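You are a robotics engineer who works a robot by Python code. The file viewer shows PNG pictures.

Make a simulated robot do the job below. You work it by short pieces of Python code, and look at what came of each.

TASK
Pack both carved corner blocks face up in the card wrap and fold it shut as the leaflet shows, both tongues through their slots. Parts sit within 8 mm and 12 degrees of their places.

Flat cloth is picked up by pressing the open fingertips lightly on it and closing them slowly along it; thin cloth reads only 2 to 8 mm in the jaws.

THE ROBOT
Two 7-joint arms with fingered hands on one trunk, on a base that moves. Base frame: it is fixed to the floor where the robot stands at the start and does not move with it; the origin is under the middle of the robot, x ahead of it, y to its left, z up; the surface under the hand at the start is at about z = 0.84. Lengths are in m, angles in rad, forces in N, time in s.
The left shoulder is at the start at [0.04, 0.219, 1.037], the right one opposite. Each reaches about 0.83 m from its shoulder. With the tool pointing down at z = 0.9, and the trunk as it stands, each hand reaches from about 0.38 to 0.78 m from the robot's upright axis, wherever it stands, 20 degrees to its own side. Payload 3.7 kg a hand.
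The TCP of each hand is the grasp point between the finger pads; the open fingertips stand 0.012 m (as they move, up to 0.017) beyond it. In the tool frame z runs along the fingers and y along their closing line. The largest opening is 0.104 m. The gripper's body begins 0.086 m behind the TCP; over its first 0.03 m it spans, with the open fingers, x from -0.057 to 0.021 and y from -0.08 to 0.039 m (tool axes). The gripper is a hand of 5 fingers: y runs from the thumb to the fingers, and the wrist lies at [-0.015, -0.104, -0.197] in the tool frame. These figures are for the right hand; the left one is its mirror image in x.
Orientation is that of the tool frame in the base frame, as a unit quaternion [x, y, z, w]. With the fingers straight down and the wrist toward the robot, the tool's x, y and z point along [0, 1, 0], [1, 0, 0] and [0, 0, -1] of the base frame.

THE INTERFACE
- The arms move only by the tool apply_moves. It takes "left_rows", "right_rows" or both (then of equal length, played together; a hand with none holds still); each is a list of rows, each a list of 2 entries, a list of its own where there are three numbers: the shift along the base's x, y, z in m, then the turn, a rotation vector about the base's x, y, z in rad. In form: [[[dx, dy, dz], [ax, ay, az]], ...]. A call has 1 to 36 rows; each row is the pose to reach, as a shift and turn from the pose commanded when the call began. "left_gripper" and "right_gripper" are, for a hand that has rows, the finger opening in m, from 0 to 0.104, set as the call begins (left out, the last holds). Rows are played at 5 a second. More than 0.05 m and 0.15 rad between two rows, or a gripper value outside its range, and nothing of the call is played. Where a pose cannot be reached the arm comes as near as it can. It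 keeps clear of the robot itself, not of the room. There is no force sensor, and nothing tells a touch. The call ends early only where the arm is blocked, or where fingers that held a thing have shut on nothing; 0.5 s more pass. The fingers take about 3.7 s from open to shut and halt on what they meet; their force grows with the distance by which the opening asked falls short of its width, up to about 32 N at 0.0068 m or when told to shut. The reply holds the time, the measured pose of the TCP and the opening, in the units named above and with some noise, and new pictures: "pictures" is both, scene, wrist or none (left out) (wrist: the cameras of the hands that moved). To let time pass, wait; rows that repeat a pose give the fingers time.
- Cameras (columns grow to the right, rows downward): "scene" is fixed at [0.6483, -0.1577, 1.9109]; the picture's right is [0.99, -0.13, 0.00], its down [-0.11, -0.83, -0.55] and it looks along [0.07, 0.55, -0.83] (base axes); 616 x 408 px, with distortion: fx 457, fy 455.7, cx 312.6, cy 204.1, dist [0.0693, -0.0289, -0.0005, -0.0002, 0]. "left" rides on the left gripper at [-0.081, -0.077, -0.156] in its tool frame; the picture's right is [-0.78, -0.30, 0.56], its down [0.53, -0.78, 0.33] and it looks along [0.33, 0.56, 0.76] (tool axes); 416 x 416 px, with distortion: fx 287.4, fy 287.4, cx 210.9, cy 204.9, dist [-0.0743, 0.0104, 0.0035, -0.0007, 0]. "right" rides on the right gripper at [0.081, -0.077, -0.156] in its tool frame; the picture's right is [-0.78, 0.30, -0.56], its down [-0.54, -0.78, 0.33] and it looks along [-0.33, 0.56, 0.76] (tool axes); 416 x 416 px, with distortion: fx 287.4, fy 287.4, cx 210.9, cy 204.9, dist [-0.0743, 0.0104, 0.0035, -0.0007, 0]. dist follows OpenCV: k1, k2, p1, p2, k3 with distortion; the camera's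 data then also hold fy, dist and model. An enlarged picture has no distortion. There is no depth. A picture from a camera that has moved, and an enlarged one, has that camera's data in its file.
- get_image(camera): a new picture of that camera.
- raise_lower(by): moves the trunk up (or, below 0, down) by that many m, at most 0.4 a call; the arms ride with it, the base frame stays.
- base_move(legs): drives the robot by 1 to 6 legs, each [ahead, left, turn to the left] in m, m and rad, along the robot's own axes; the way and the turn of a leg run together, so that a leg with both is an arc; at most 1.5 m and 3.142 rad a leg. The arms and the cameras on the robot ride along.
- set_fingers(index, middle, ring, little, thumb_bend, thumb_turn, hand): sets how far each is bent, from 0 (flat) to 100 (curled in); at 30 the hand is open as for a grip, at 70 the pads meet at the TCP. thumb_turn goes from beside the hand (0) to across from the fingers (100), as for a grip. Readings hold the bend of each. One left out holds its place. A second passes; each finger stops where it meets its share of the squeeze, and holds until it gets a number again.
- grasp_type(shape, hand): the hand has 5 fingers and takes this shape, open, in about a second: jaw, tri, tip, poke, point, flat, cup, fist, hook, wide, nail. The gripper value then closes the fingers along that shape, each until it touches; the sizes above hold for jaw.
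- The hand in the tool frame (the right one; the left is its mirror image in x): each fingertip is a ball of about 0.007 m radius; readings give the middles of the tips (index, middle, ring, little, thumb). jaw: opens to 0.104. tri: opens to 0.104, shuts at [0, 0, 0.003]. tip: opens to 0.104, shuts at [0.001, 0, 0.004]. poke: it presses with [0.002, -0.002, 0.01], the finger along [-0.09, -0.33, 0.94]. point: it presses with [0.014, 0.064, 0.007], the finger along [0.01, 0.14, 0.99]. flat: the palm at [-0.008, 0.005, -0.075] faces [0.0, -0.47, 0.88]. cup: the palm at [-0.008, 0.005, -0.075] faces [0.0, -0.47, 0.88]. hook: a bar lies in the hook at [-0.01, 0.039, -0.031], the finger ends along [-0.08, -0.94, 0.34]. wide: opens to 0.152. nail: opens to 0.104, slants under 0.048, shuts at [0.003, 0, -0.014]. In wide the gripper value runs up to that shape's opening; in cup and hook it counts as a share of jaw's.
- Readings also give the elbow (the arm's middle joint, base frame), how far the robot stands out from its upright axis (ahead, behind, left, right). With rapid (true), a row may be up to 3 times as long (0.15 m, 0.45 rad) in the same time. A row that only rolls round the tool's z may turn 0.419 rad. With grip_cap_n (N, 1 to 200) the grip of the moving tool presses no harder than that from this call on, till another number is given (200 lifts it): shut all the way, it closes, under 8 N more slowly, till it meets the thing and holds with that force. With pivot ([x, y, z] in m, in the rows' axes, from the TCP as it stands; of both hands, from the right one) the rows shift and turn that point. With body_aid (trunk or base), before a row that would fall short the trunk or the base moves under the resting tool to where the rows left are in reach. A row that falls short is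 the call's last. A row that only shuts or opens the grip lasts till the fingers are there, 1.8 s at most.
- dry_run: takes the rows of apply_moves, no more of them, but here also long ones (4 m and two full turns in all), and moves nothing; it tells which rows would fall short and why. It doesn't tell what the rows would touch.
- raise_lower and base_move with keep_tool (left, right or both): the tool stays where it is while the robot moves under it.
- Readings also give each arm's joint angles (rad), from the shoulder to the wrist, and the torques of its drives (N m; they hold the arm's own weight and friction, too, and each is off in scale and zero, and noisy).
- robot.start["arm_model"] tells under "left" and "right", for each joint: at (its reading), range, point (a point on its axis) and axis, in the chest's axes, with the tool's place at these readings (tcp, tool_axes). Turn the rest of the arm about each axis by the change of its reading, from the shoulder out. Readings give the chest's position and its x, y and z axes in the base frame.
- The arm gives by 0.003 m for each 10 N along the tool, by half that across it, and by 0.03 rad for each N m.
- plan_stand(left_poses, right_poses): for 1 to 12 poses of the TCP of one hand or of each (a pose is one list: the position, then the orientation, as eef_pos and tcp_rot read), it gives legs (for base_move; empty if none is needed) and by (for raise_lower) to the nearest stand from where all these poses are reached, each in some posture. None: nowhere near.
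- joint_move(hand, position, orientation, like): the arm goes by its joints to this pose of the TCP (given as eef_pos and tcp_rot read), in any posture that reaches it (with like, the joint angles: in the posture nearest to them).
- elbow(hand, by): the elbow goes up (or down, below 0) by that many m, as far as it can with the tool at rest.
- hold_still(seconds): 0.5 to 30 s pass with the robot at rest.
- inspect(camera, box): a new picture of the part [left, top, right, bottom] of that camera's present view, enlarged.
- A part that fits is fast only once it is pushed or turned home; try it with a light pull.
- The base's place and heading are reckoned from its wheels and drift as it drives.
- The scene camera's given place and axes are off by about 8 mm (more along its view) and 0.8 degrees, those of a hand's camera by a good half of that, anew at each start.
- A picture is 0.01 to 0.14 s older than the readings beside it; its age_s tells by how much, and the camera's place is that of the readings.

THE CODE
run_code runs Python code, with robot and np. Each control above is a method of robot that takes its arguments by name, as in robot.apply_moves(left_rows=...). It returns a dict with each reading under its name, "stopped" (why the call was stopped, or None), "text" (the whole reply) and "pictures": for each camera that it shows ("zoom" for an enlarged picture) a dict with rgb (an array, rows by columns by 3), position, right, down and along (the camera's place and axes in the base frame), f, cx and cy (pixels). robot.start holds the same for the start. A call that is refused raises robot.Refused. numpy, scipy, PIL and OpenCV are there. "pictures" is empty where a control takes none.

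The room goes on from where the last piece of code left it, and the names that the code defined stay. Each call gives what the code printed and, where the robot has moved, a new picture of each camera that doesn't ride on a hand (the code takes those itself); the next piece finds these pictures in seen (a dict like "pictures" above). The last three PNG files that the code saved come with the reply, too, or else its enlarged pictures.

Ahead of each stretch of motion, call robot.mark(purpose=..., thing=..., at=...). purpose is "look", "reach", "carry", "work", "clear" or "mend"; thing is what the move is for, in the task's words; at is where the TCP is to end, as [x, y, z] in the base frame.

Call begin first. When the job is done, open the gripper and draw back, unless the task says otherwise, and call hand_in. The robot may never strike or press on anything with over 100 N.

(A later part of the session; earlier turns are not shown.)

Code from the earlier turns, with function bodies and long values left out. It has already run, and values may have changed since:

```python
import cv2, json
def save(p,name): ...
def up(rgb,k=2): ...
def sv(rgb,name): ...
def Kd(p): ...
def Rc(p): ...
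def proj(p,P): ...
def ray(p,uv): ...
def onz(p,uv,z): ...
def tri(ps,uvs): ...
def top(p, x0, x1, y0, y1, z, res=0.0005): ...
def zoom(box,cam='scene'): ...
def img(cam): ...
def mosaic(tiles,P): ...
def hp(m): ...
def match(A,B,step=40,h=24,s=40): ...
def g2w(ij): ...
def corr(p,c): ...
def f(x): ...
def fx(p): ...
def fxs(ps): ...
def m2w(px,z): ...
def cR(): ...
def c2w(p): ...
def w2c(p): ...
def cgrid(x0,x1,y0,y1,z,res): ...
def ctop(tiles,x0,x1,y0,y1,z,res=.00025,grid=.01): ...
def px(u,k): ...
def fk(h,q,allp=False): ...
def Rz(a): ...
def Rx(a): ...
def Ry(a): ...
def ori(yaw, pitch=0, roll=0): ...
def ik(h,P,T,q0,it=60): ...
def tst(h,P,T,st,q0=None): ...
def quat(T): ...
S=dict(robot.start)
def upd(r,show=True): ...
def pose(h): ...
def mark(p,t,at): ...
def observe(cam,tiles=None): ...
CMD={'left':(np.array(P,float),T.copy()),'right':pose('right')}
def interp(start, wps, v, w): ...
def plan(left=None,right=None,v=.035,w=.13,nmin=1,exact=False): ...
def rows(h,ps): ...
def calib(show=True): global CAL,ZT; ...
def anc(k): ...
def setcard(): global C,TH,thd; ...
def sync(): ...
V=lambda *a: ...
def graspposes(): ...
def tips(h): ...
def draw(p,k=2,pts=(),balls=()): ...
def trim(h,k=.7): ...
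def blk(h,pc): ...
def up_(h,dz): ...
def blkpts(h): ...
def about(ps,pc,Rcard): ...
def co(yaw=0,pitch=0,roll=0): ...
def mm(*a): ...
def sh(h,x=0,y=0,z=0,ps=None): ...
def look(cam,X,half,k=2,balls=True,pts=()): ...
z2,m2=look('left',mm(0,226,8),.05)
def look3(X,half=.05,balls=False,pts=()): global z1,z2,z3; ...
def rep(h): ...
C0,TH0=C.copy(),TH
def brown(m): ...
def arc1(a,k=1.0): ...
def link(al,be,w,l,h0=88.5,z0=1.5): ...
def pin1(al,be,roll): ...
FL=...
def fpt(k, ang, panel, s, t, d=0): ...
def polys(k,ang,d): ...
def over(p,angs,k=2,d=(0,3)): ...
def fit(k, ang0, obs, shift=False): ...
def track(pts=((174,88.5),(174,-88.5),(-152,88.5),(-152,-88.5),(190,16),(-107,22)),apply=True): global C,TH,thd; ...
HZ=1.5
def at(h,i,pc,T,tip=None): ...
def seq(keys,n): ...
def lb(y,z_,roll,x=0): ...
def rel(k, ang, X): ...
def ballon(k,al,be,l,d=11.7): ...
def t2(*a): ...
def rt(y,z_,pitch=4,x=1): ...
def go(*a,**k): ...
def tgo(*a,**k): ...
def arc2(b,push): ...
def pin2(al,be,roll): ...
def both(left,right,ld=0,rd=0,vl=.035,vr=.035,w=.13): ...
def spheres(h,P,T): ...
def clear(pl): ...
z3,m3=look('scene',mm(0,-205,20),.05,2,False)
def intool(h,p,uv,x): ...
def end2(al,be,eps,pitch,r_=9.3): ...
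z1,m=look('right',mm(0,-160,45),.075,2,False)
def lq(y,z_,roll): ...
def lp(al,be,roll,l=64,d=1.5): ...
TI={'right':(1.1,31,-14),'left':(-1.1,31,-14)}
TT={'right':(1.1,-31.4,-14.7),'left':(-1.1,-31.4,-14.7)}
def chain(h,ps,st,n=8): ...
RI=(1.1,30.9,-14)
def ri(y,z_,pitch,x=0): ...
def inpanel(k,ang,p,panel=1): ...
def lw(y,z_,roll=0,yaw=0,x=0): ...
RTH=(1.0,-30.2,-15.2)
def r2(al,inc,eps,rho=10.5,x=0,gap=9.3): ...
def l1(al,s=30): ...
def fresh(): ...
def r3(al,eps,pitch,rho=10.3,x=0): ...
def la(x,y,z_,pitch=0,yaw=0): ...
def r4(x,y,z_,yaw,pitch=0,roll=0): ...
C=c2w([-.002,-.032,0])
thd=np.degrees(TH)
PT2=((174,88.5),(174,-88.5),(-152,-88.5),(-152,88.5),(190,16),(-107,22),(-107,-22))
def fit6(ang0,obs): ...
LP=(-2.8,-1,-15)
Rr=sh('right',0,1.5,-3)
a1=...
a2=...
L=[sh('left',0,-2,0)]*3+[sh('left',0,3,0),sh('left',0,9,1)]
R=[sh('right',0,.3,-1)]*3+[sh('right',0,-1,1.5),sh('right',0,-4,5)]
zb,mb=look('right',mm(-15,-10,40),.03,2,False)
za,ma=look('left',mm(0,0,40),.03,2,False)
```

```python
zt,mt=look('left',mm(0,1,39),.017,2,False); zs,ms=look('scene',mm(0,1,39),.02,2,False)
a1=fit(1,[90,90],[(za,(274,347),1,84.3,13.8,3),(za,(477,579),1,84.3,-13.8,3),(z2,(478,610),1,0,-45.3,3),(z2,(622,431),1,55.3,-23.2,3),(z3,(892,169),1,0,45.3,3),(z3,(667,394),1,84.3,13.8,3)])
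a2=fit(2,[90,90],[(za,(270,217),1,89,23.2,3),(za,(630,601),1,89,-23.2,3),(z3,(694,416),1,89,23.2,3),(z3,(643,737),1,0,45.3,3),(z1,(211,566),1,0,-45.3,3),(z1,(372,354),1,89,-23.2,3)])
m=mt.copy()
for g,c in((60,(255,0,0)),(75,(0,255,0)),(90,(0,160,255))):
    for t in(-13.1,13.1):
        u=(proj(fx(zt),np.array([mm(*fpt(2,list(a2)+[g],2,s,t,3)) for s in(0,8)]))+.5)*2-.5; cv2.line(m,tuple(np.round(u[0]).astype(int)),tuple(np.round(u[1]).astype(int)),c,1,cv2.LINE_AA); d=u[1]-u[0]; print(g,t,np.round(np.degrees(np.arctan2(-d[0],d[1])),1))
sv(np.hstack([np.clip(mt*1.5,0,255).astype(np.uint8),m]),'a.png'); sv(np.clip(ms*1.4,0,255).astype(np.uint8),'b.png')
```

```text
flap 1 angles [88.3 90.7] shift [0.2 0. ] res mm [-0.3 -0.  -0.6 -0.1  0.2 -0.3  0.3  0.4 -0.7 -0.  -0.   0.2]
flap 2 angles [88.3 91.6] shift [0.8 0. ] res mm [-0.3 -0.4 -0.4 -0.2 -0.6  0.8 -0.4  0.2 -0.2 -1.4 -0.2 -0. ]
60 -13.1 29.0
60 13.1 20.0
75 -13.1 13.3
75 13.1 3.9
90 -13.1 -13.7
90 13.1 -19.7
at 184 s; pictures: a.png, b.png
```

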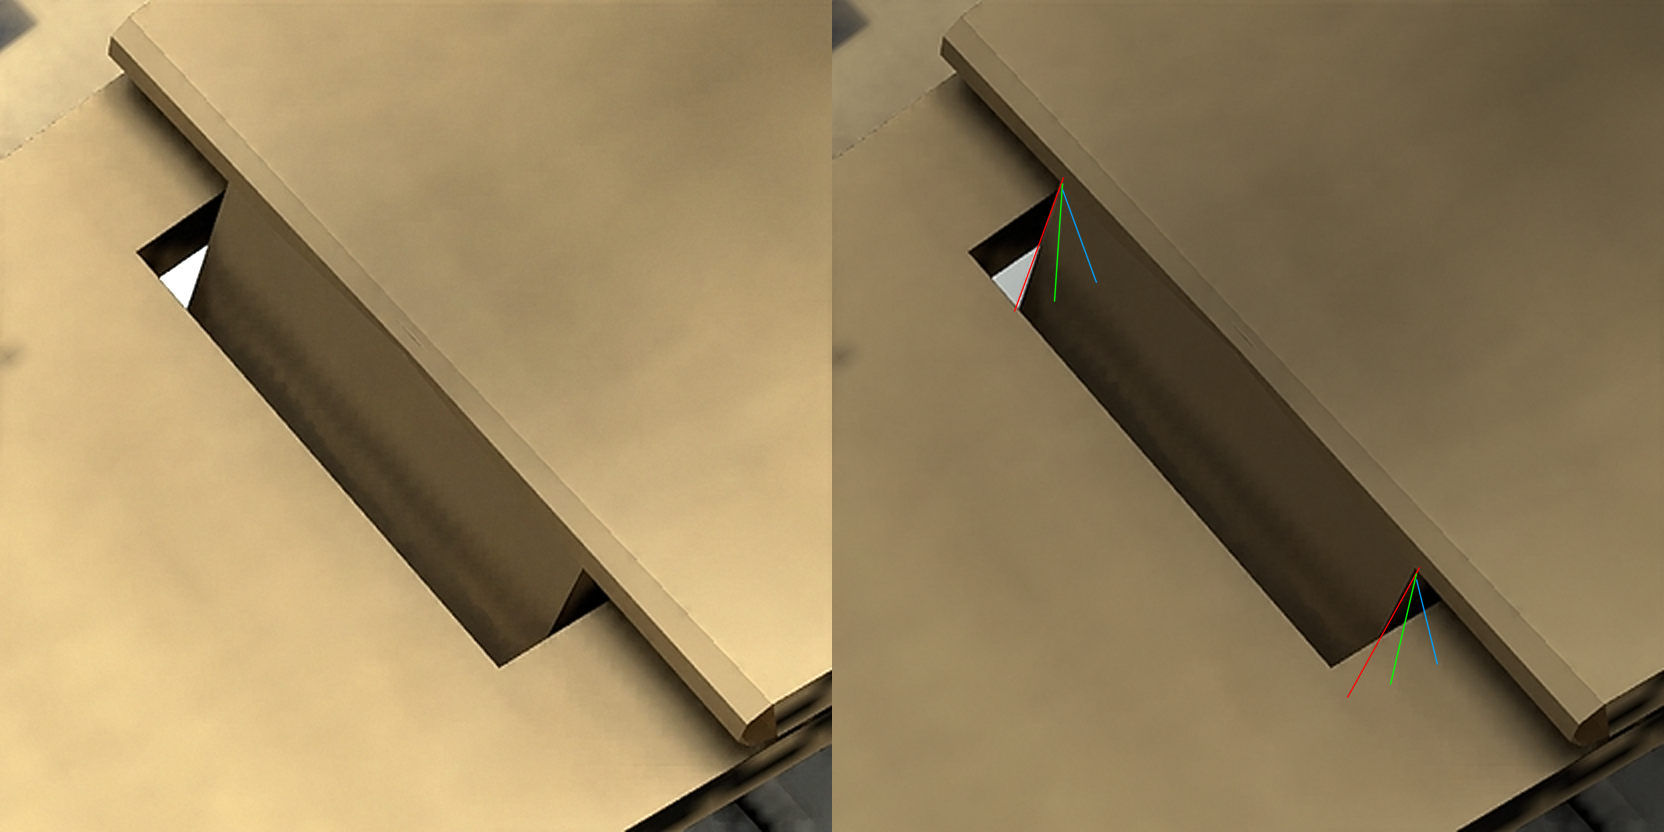

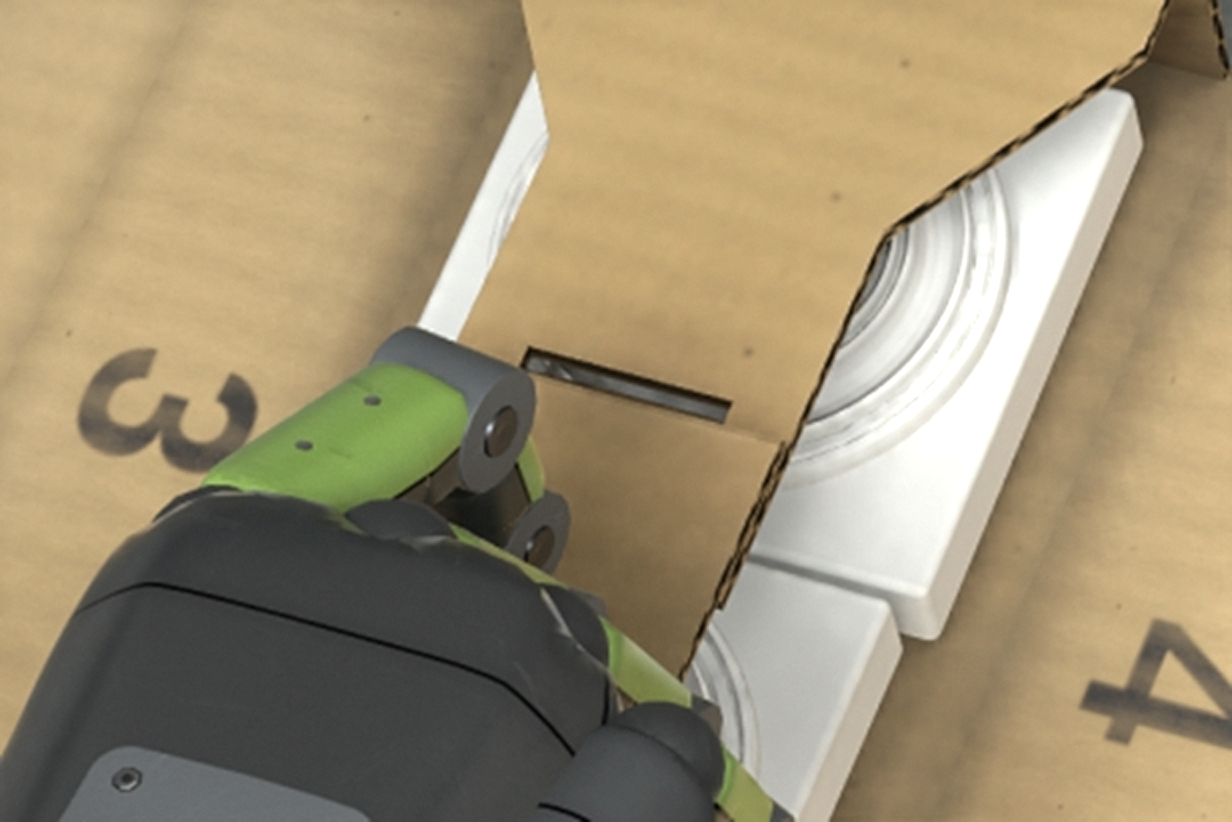

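```python
zu=fpt(1,[88.6,90.4],1,67,0,0); print(zu)
L=[(mm(-1.5,108,44),co(0)),(mm(-1.5,85,54),co(0)),(mm(-1.5,28,54),co(0,.8)),(mm(-1.5,zu[1],zu[2]-5.3),co(0,.8),.012)]
R=[sh('right',0,4,-5.3)]
pl=both(L,R,vl=.03,vr=.003); clear(pl)
mark('mend','tongue of flap 2',L[-1][0])
tgo(**pl,lg=.057)
fresh()
tgo(left=[CMD['left']]*2,exact=True,lg=.025,grip_cap_n=14)
track(PT2); fresh(); rep('left'); look3(mm(0,5,38),0.06,True)
```

```text
[ 0.     22.4051 38.8583]
hand-hand gap mm [101, 81, 57, 35, 27, 19]
left off cmd [-0.4 -1.7 -2.4] [ 0.9 -1.7 -1.3] tips [[34.8, 20.5, 38.7], [-36.5, 20.2, 39.5]] w 0.0567 [ 9.8  4.2  5.7  2.5 -0.2  0.7  0.1]
right off cmd [-0.3  0.1  1.4] [-0.3 -0.9  1.3] tips [[0.8, -41.0, 52.9], [-0.5, -98.7, 33.3]] w 0.0457 [13.4  0.4  5.8  0.4 -0.2 -0.5  0.2]
  moves [[0.0, 0.4], [0.0, 0.0], [-10.4, 10.8], [-0.4, 0.0], [0.0, 0.4], [0.0, 0.0], [0.0, 0.4]]
card moved [-0.1  0.2] mm 0.03 deg; n 6
left off cmd [ 1.4 -0.7 -1.2] [ 1.9 -2.7 -1.1] tips [[27.0, 18.5, 45.8], [-27.6, 19.2, 47.6]] w 0.0406 [8.9 4.7 5.4 2.7 0.1 0.4 0.1]
right off cmd [-0.5  0.2  1.6] [-0.4 -0.8  1.5] tips [[0.6, -41.1, 53.2], [-0.5, -98.8, 33.4]] w 0.0455 [13.3  0.8  5.6  0.1 -0.2 -0.2  0.1]
left tool [[-2.0, 26.9, -13.1], [-1.3, -27.7, -15.4]] card [[27.0, 18.5, 45.8], [-27.6, 19.2, 47.6]] [64.0, 97.0, 98.0, 100.0, 43.0, 100.0] 0.0406 [8.87 4.68 5.45 2.7  0.06 0.45 0.09]
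at 187 s; pictures: scene, a.png, b.png
```

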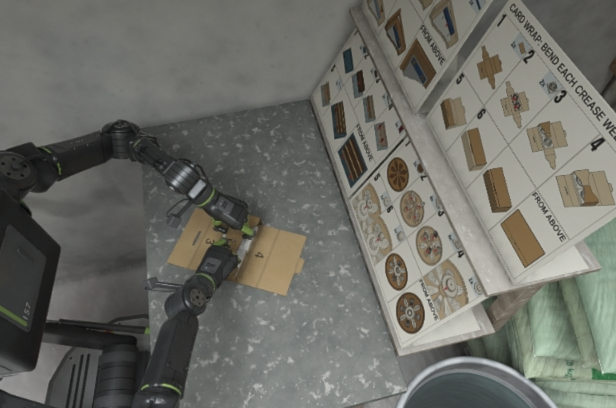

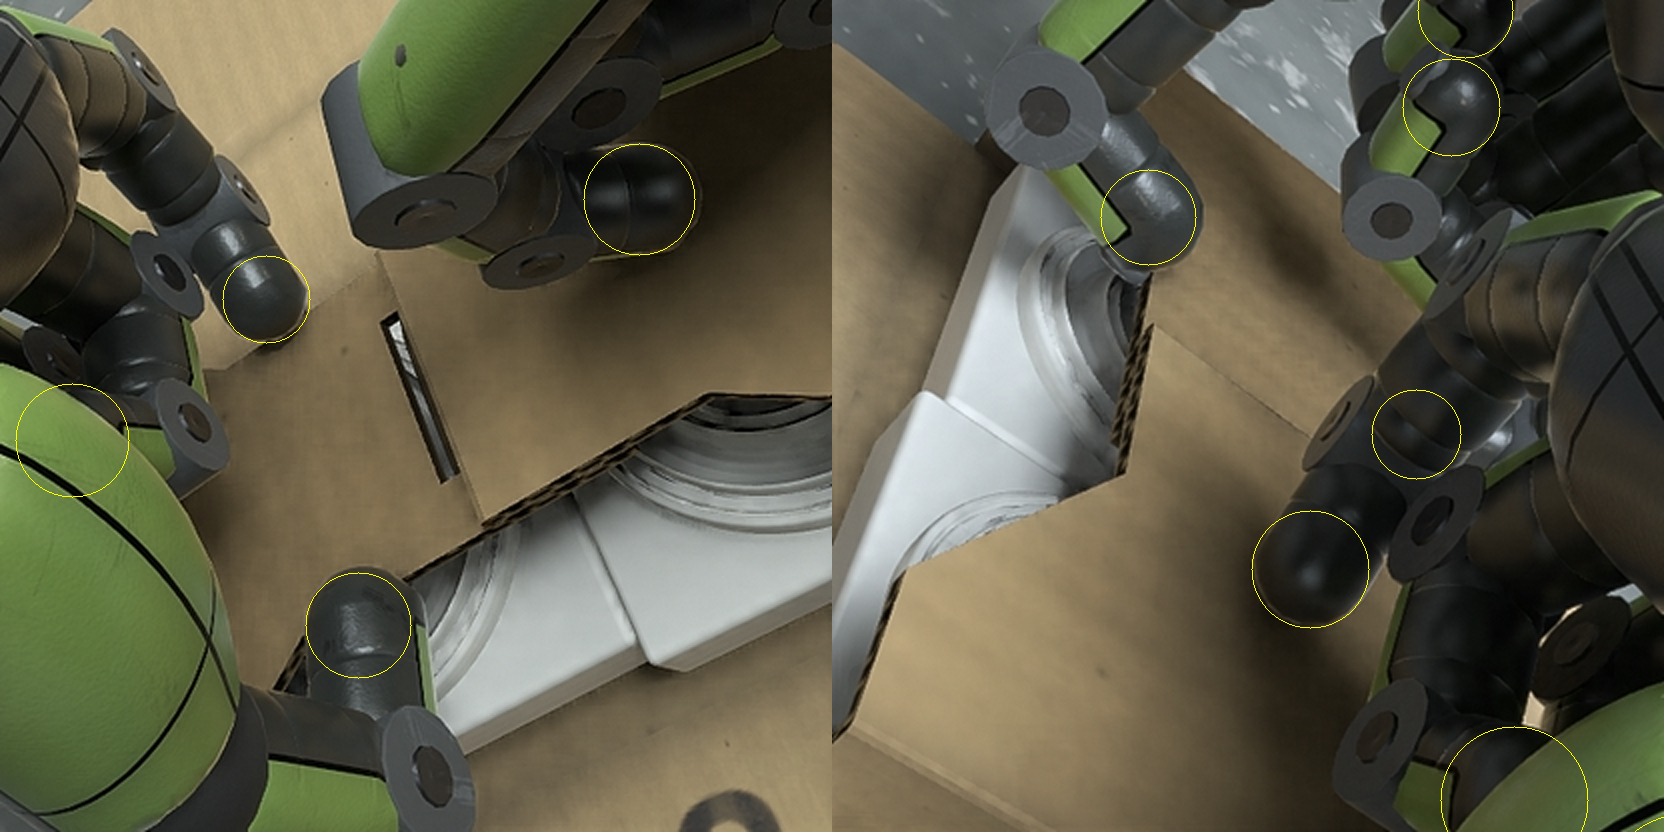

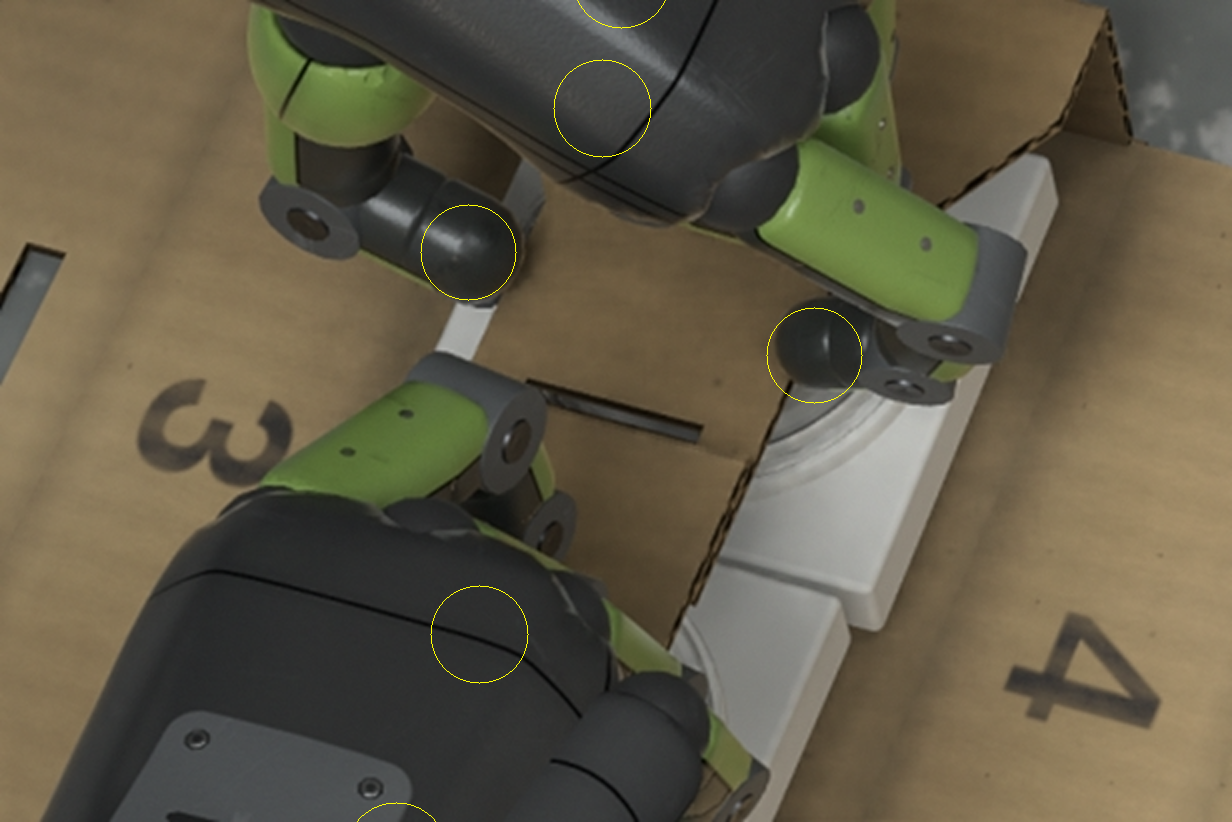

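```python
L=[sh('left',0,-.5,-3.5),sh('left',0,-1.2,-6.8),sh('left',0,-2,-6.8),sh('left',0,-2.5,-6.8)]
R=[sh('right',0,0,.6)]*2+[sh('right',0,1.5,.6),sh('right',0,2.8,.6)]
tgo(left=L,right=R,exact=True)
track(PT2); fresh(); look3(mm(0,-10,35),0.09)
```

```text
moves [[-0.8, 1.6], [0.0, 1.2], [-14.4, 4.8], [-1.2, 0.0], [-0.4, 1.2], [-0.8, -0.4], [-0.4, 0.0]]
card moved [-0.5  0.5] mm 0.28 deg; n 6
left off cmd [-0.6 -1.8 -0.2] [ 2.2 -0.2 -1.8] tips [[26.8, 16.2, 39.0], [-27.8, 16.8, 39.5]] w 0.0401 [10.1  3.7  5.8  3.  -0.   0.8  0.1]
right off cmd [-0.1 -1.4  0.4] [-1.1 -0.2 -0.9] tips [[0.9, -39.2, 51.9], [-0.2, -97.2, 31.4]] w 0.0464 [14.1 -1.   7.3  0.1 -0.5 -1.   0.1]
at 189 s; pictures: scene, a.png, b.png
```

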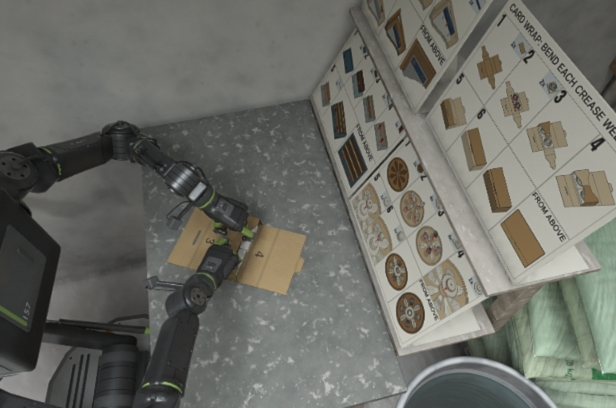

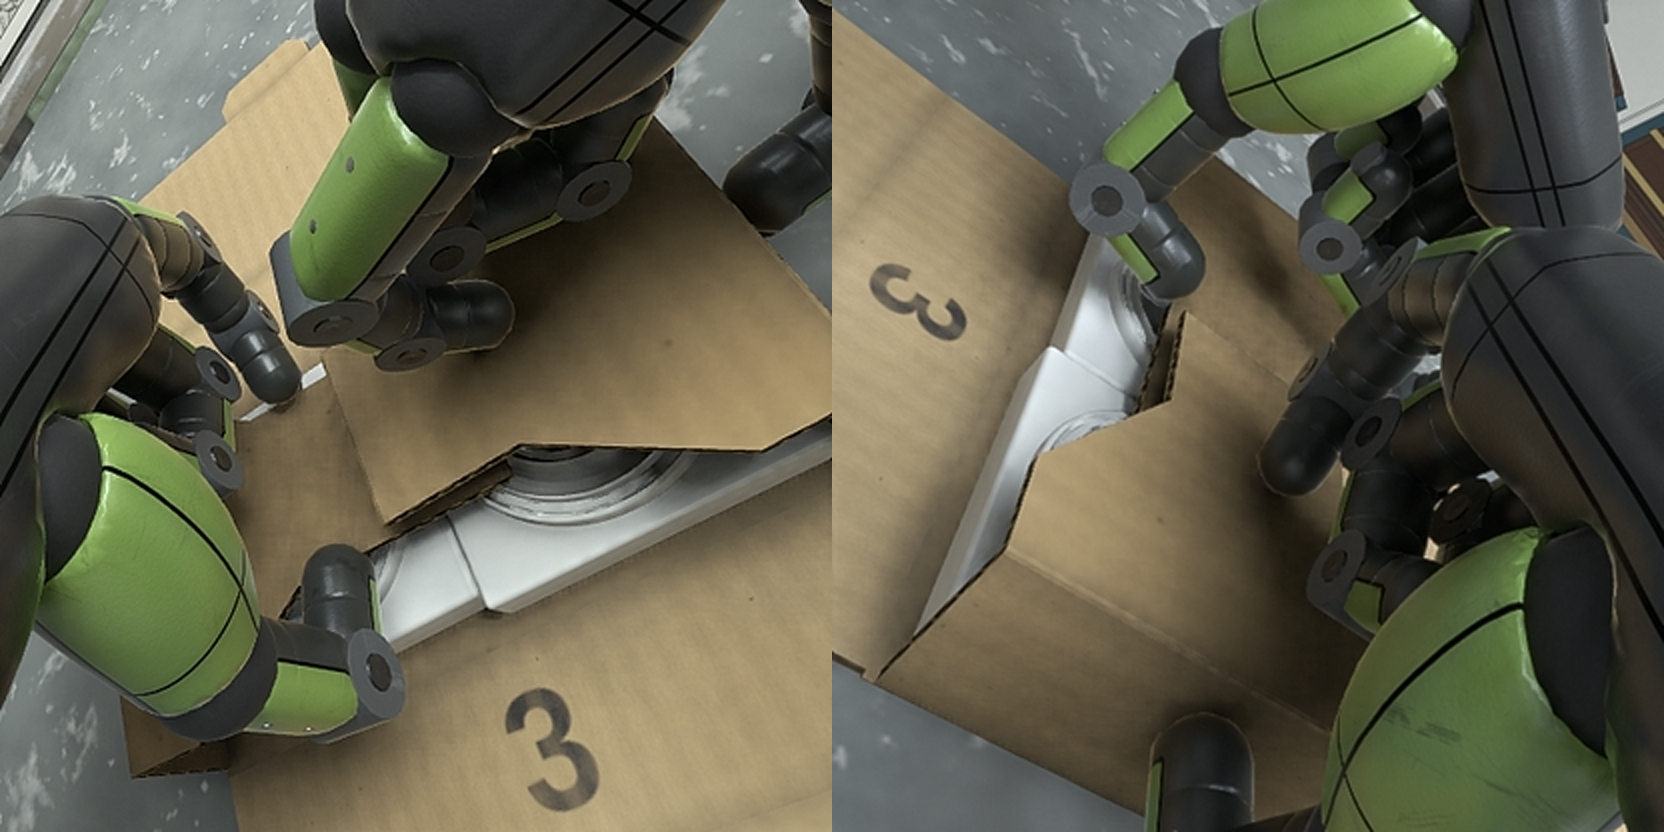

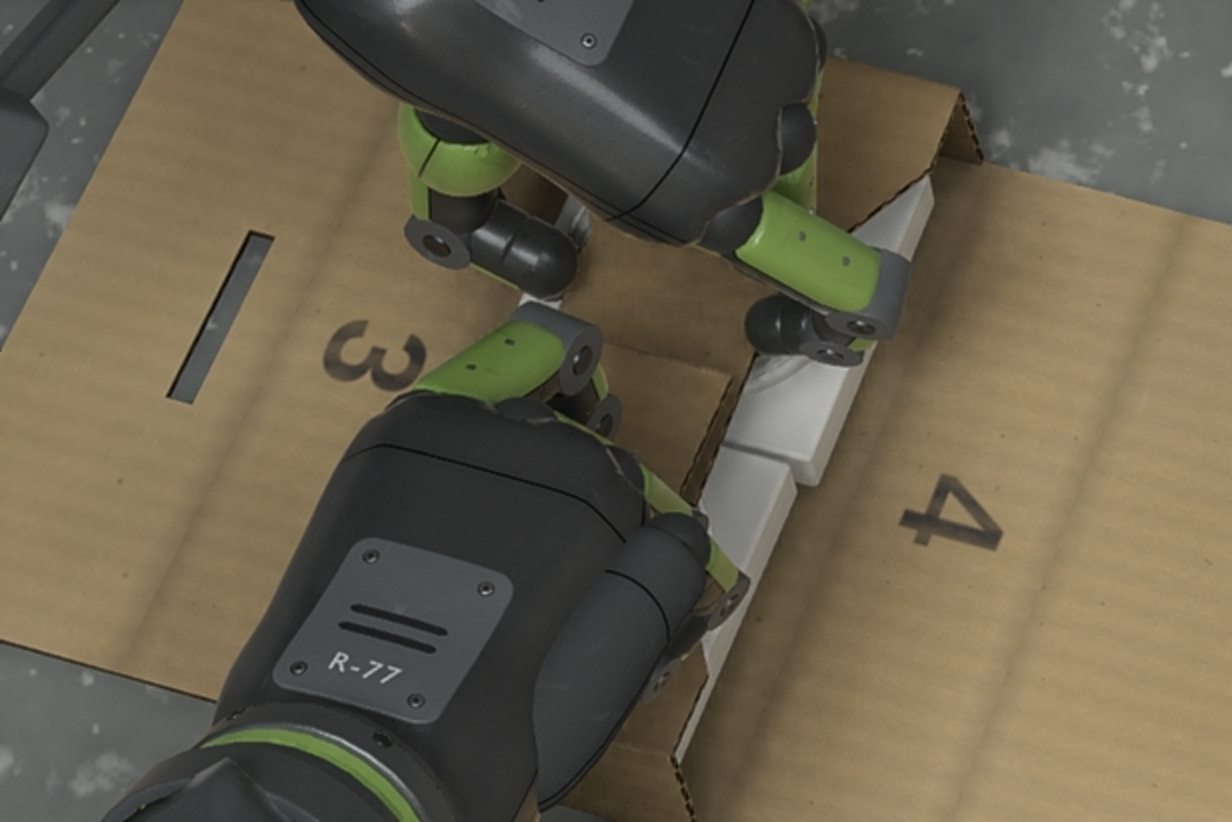

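```python
a1=fit(1,[90,95],[(z3,(961,91),1,0,45.3,3),(z3,(983,162),0,0,45.3,3),(z3,(698,504),1,110.8,23.2,3),(z2,(510,474),1,110.8,-23.2,3),(z2,(131,775),1,0,-45.3,3),(z1,(311,401),1,110.8,-23.2,3)])
a2=fit(2,[85,95],[(z1,(176,546),1,0,-45.3,3),(z1,(206,456),1,20.3,-45.3,3),(z1,(339,401),1,54.5,-23.2,3),(z1,(354,311),1,89,-23.2,3),(z3,(732,375),1,89,23.2,3),(z3,(672,757),1,0,45.3,3),(z2,(386,522),1,89,-23.2,3),(z2,(520,444),1,54.5,-23.2,3),(z2,(765,449),1,20.3,-45.3,3)])
print(inpanel(1,a1,[fpt(2,list(a2)+[90],2,s,0,1.5) for s in(0,15.2)]),inpanel(2,a2,w2c(tips('right'))[[0]]*1000))
```

```text
flap 1 angles [93.6 90.8] shift [0.4 0.2] res mm [-0.2 -0.5  0.2  0.2 -1.1 -1.   0.  -0.3 -0.2  1.3  1.   2.2]
flap 2 angles [92.7 89.2] shift [ 0.1 -0. ] res mm [ 0.7  0.3  0.5  0.2  0.3  0.6  0.5  0.1 -0.2 -0.1 -0.3 -0.7 -0.2  1.   0.9 -0.1  0.1  0.4]
[[83.4  0.   8.8]
 [85.1  0.  -6.3]] [[47.   0.9 12. ]]
at 189 s; pictures: none, as the robot has not moved
```

```python
L=[sh('left',0,.3,2.5),sh('left',0,.7,4.8),sh('left',0,1,6.6)]
R=[sh('right',0,-.3,-.3),sh('right',0,-.7,-.5),sh('right',0,-1,-.5)]
tgo(left=L,right=R,exact=True)
track(PT2); fresh(); look3(mm(0,-10,35),0.09)
```

```text
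moves [[-0.4, 2.0], [-0.4, 1.6], [-0.4, 1.6], [-0.4, 2.0], [-0.4, 2.0], [-0.4, 1.6], [-0.4, 2.0]]
card moved [-0.4  1.8] mm 0.01 deg; n 7
left off cmd [ 0.9 -1.7 -1.5] [ 1.  -1.3 -2.6] tips [[27.2, 14.8, 44.7], [-27.6, 16.0, 44.1]] w 0.0395 [10.   4.3  6.4  3.2 -0.2  0.9  0.1]
right off cmd [ 0.2 -0.4  0.4] [-1.1  1.  -0.2] tips [[1.3, -40.9, 51.8], [-0.1, -98.3, 32.8]] w 0.0456 [14.1  0.3  6.3  0.5 -0.3 -0.6  0.1]
at 191 s; pictures: scene, a.png, b.png
```

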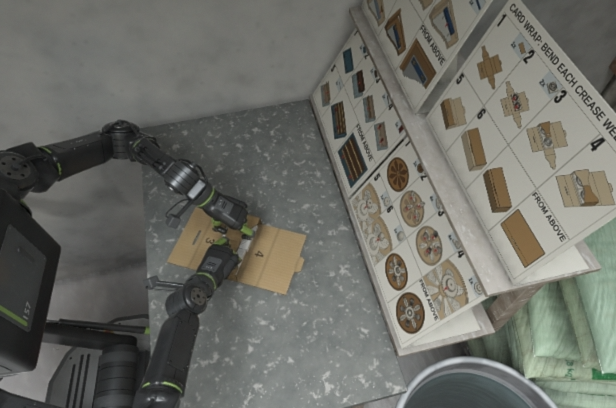

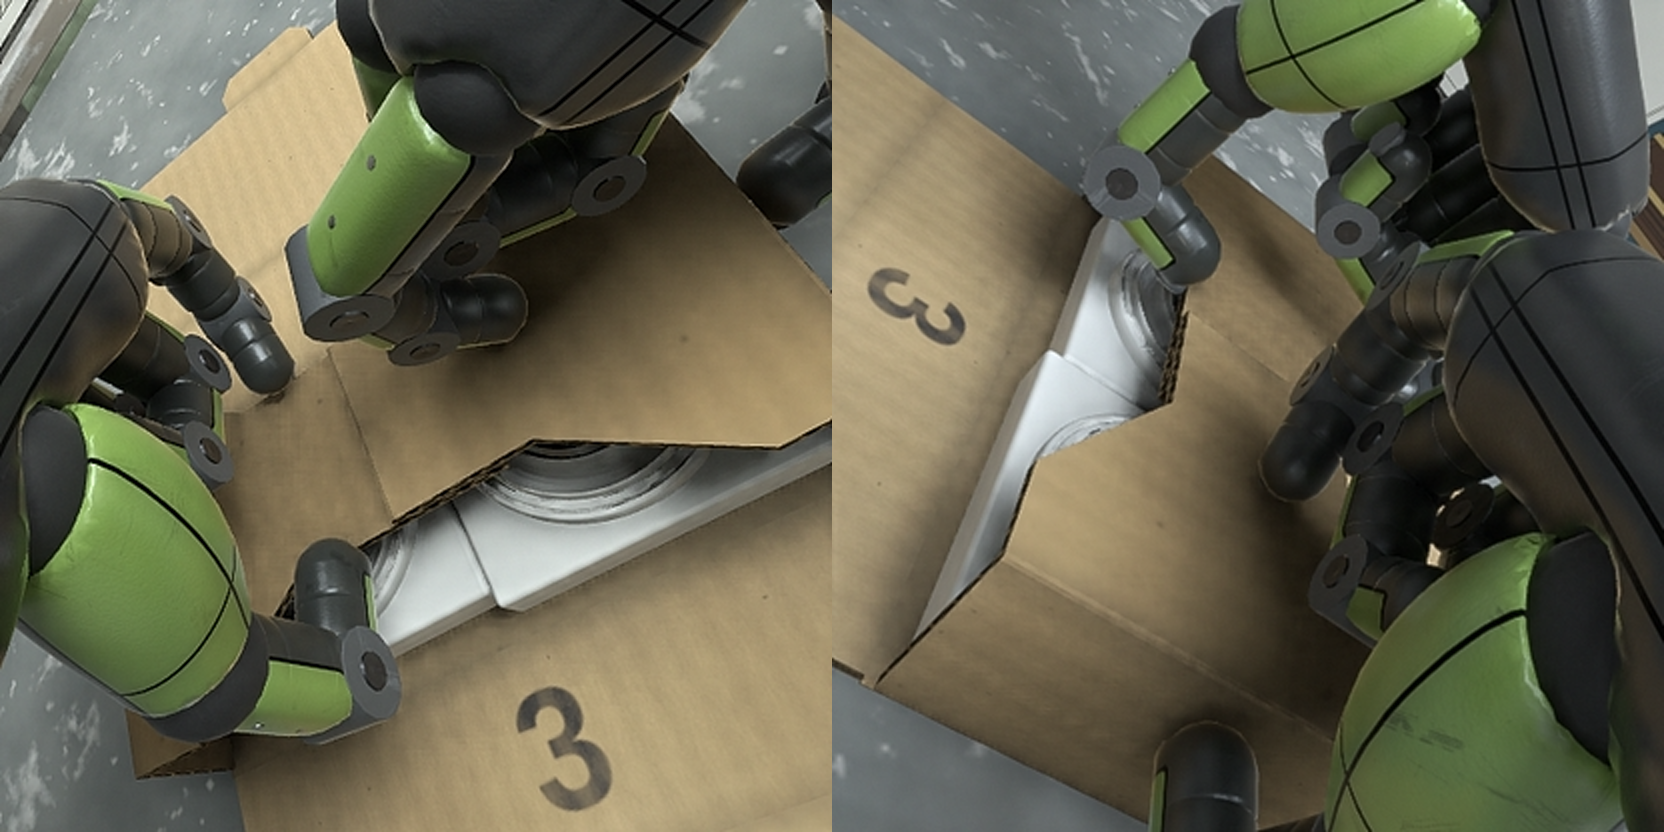

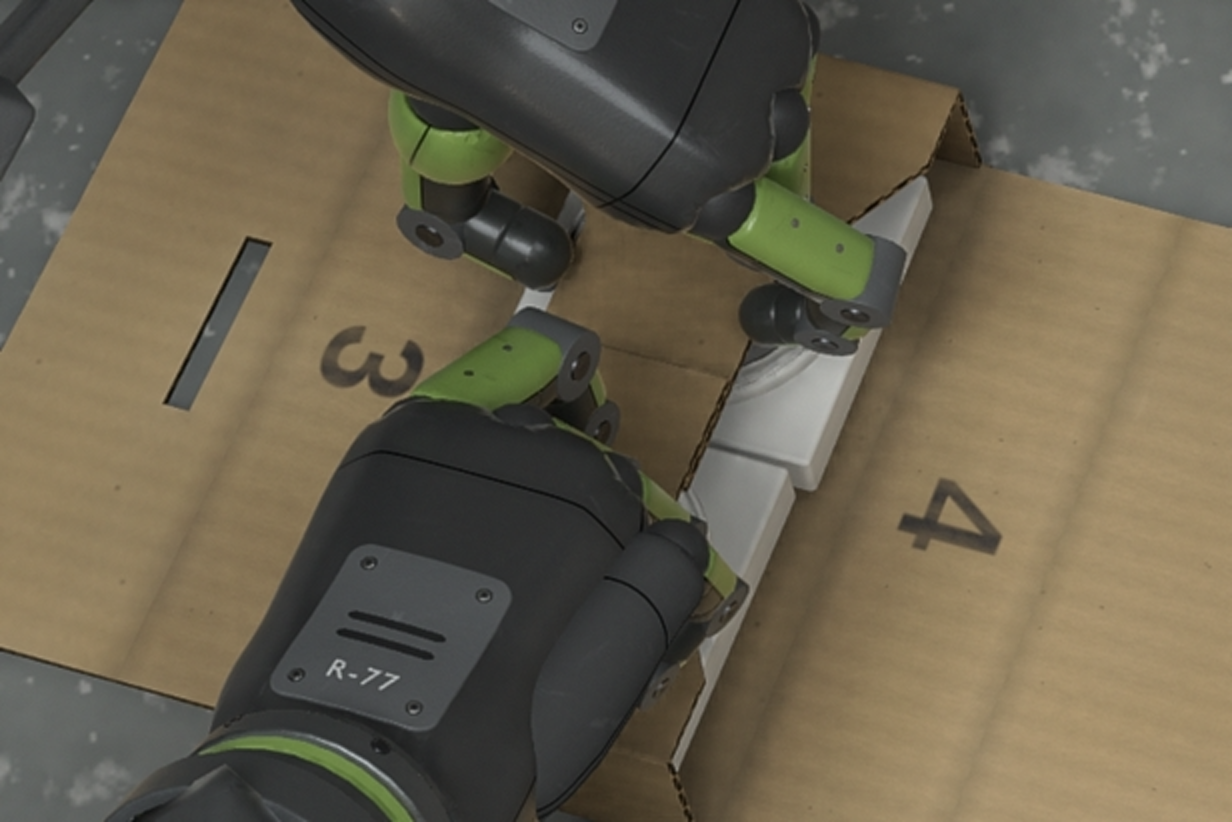

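```python
L=[CMD['left']]*3+[sh('left',0,2,12),sh('left',-4,5,24)]; R=[CMD['right']]*3+[sh('right',0,-2,3),sh('right',0,-6,7)]
mark('clear','flaps 1 and 2',L[-1][0])
tgo(left=L,right=R,exact=True,lg=.057)
track(PT2); fresh(); look3(mm(0,-10,35),0.09)
```

```text
moves [[0.0, -0.4], [0.0, -0.4], [-0.4, 0.0], [-13.2, -13.6], [0.0, -0.4], [-0.4, -0.4], [-0.4, 0.0]]
card moved [-0.2 -0.2] mm -0.05 deg; n 6
left off cmd [ 0.7  0.1 -0.1] [ 1.3 -0.5 -1.3] tips [[32.3, 23.6, 64.3], [-39.1, 24.1, 64.4]] w 0.0573 [10.   4.5  5.6  2.5 -0.2  0.7  0.2]
right off cmd [-0.2 -0.2 -0.4] [-0.2  0.2 -1.6] tips [[1.8, -47.0, 57.7], [0.5, -104.4, 38.7]] w 0.0455 [14.7  0.6  6.4  0.6 -0.3 -0.7  0.1]
at 193 s; pictures: scene, a.png, b.png
```

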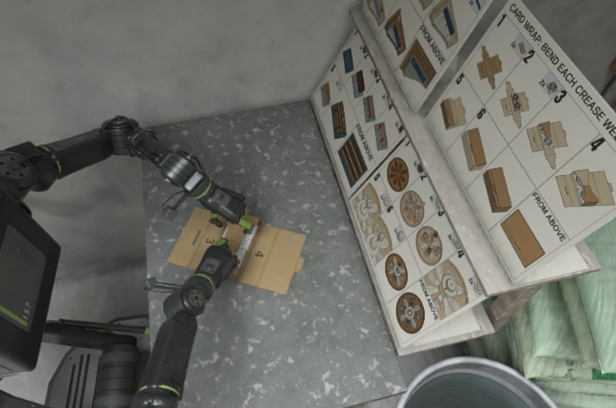

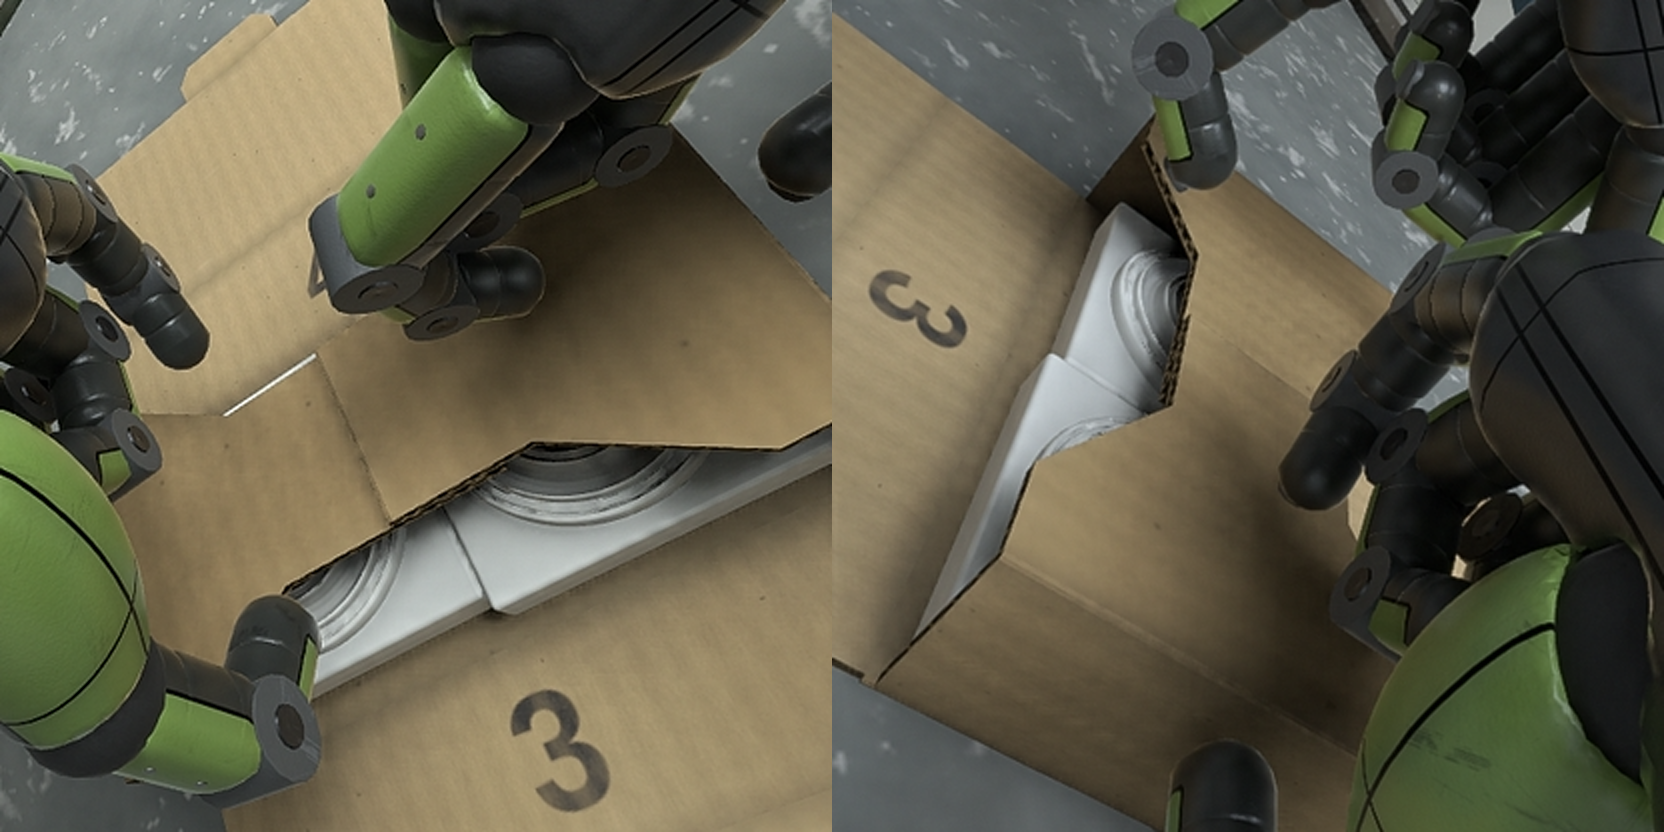

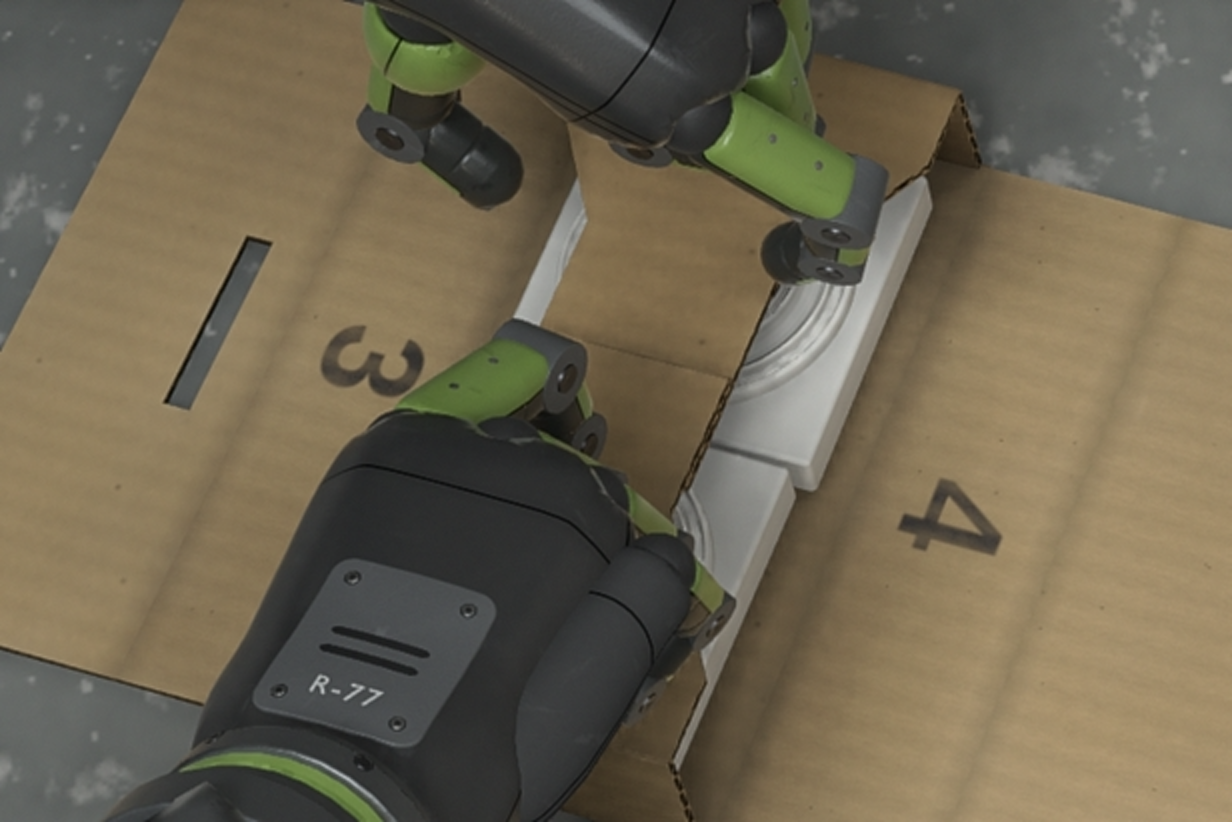

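```python
a1=fit(1,[90,95],[(z3,(960,90),1,0,45.3,3),(z3,(982,166),0,0,45.3,3),(z2,(481,494),1,110.8,-23.2,0),(z2,(287,586),1,55.3,-23.2,3),(z1,(365,252),1,55.3,-23.2,3),(z1,(316,142),1,20.3,-45.3,3)])
a2=fit(2,[85,95],[(z1,(171,555),1,0,-45.3,3),(z1,(203,461),1,20.3,-45.3,3),(z1,(340,404),1,54.5,-23.2,3),(z1,(357,314),1,89,-23.2,3),(z3,(729,379),1,89,23.2,3),(z3,(669,762),1,0,45.3,3),(z2,(390,524),1,89,-23.2,3),(z2,(531,442),1,54.5,-23.2,3),(z2,(780,450),1,20.3,-45.3,3)])
print(inpanel(1,a1,[fpt(2,list(a2)+[90],2,0,0,1.5)]),np.round((C-C0)*1000,1),thd)
cz=S['chest position']; print(cz,S['trunk travel left (down, up)'])
for dz in(0,.03,.05):
    st_=(cz[0],cz[1],0,cz[2]+dz); print('dz',dz)
    for yaw in(10,20): print('  R4',yaw,chain('right',[r4(181,-36,9,yaw,-10),r4(200,0,25,yaw,-12),r4(186,0,9,yaw,0)],st_))
    for y in(-20,0): print('  L3',y,chain('left',[at('left',4,(x,y,z),co(0,p),TT['left']) for x,z,p in((-160,10,3),(-158,10,12),(-130,70,12))],st_))
```

```text
flap 1 angles [88.8 94.3] shift [ 0.3 -0.3] res mm [ 0.9 -2.5  0.1 -0.2  4.1 -3.  -1.9  1.2 -0.2  0.4  0.3 -2. ]
flap 2 angles [90.6 90.9] shift [ 0.1 -0. ] res mm [ 0.3 -1.2  0.2 -0.5 -0.1  0.4  0.2 -0.1 -0.2  0.1 -0.4 -0.4  0.2 -0.4  0.8 -0.5 -0.2 -0.2]
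[[88.2  0.   7.6]] [ 9.5 19.7  0. ] -23.642804258278176
[0.0386, 0.2808, 1.1391] [-0.376, 0.095]
dz 0
  R4 10 ['e0 q4=0.94 min(q2)0.32 el[0.39 0.1  1.09]', 'e0 q4=0.44 min(q2)0.08 el[0.37 0.18 1.1 ]', 'e0 q4=0.83 min(q2)0.19 el[0.38 0.14 1.09]']
  R4 20 ['e0 q4=1.02 min(q2)0.38 el[0.39 0.09 1.1 ]', 'e0 q4=0.58 min(q2)0.17 el[0.38 0.15 1.11]', 'e0 q4=0.95 min(q2)0.28 el[0.39 0.12 1.1 ]']
  L3 -20 ['e0 q4=2.48 min(q4)0.03 el[0.13 0.79 1.02]', 'e9 q4=2.48 min(q4)0.03 el[0.12 0.8  1.04]', 'e14 q4=2.48 min(q4)0.03 el[0.15 0.79 1.05]']
  L3 0 ['e0 q4=2.45 min(q4)0.07 el[0.12 0.8  1.04]', 'e0 q4=2.48 min(q4)0.03 el[0.1  0.8  1.06]', 'e4 q4=2.48 min(q4)0.03 el[0.14 0.8  1.05]']
dz 0.03
  R4 10 ['e0 q4=0.90 min(q2)0.31 el[0.38 0.11 1.1 ]', 'e0 q4=0.34 min(q2)0.04 el[0.36 0.19 1.11]', 'e0 q4=0.76 min(q2)0.17 el[0.37 0.15 1.1 ]']
  R4 20 ['e0 q4=0.97 min(q2)0.37 el[0.39 0.09 1.11]', 'e0 q4=0.52 min(q2)0.14 el[0.37 0.16 1.12]', 'e0 q4=0.89 min(q2)0.27 el[0.38 0.12 1.1 ]']
  L3 -20 ['e0 q4=2.43 min(q4)0.08 el[0.13 0.78 1.04]', 'e0 q4=2.45 min(q4)0.06 el[0.1  0.79 1.05]', 'e4 q4=2.48 min(q4)0.03 el[0.14 0.79 1.05]']
  L3 0 ['e0 q4=2.39 min(q4)0.12 el[0.12 0.79 1.06]', 'e0 q4=2.42 min(q4)0.10 el[0.1  0.8  1.07]', 'e0 q4=2.46 min(q4)0.05 el[0.13 0.79 1.07]']
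dz 0.05
  R4 10 ['e0 q4=0.86 min(q2)0.29 el[0.38 0.11 1.1 ]', 'e3 q4=0.32 min(q2)0.03 el[0.36 0.19 1.12]', 'e0 q4=0.71 min(q2)0.15 el[0.37 0.16 1.11]']
  R4 20 ['e0 q4=0.94 min(q2)0.36 el[0.38 0.09 1.11]', 'e0 q4=0.45 min(q2)0.11 el[0.37 0.17 1.12]', 'e0 q4=0.85 min(q2)0.25 el[0.38 0.13 1.11]']
  L3 -20 ['e0 q4=2.39 min(q4)0.13 el[0.12 0.78 1.05]', 'e0 q4=2.41 min(q4)0.11 el[0.1  0.79 1.06]', 'e0 q4=2.47 min(q4)0.05 el[0.13 0.78 1.06]']
  L3 0 ['e0 q4=2.35 min(q4)0.16 el[0.12 0.79 1.07]', 'e0 q4=2.37 min(q4)0.14 el[0.1  0.79 1.08]', 'e0 q4=2.43 min(q4)0.08 el[0.12 0.79 1.08]']
at 193 s; pictures: none, as the robot has not moved
```

```python
print(FL,HZ,RI,RTH,LP,TI,TT)
fresh()
sc=img('scene'); l=img('left'); r=img('right')
sv(up(sc['rgb'],2),'a.png'); sv(np.hstack([up(l['rgb'],2),up(r['rgb'],2)]),'b.png')
z=zoom([150,170,330,330]); sv(up(z['rgb'],2),'c.png')
```

```text
{1: {'o': array([0., 1., 0.]), 'h': 88.5, 'w': 37.7, 'l': 110.8, 'hw': 45.3, 'top': [(0, 45.3), (20.3, 45.3), (55.3, 23.2), (110.8, 23.2)], 'slot': (84.3, 91.3, 13.8)}, 2: {'o': array([ 0., -1.,  0.]), 'h': 88.5, 'w': 41.5, 'l': 89, 'hw': 45.3, 'top': [(0, 45.3), (20.3, 45.3), (54.5, 23.2), (89, 23.2)], 'tg': [(0, 13.1), (8, 13.1), (15.2, 6.8)]}, 3: {'o': array([-1.,  0.,  0.]), 'h': 47.3, 'w': 44.2, 'l': 60.5, 'hw': 88.5, 'top': [(0, 88.5), (60.5, 88.5)], 'slot': (12.5, 19.5, 22.7)}, 4: {'o': array([1., 0., 0.]), 'h': 47.7, 'w': 48.2, 'l': 78.6, 'hw': 88.5, 'top': [(0, 88.5), (78.2, 88.5)], 'tg': [(0, 22.1), (8, 22.1), (15.2, 16.2)]}} 1.5 (1.1, 30.9, -14) (1.0, -30.2, -15.2) (-2.8, -1, -15) {'right': (1.1, 31, -14), 'left': (-1.1, 31, -14)} {'right': (1.1, -31.4, -14.7), 'left': (-1.1, -31.4, -14.7)}
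left off cmd [ 1.  -0.2 -0.7] [ 1.3 -0.5 -1.3] tips [[32.5, 23.4, 64.0], [-38.9, 24.0, 64.1]] w 0.0573 [10.   4.5  5.6  2.5 -0.2  0.7  0.2]
right off cmd [-0.2  0.  -1. ] [-0.2  0.2 -1.6] tips [[1.8, -46.9, 57.4], [0.5, -104.3, 38.4]] w 0.0455 [14.7  0.6  6.4  0.6 -0.3 -0.7  0.1]
at 193 s; pictures: a.png, b.png, c.png
```

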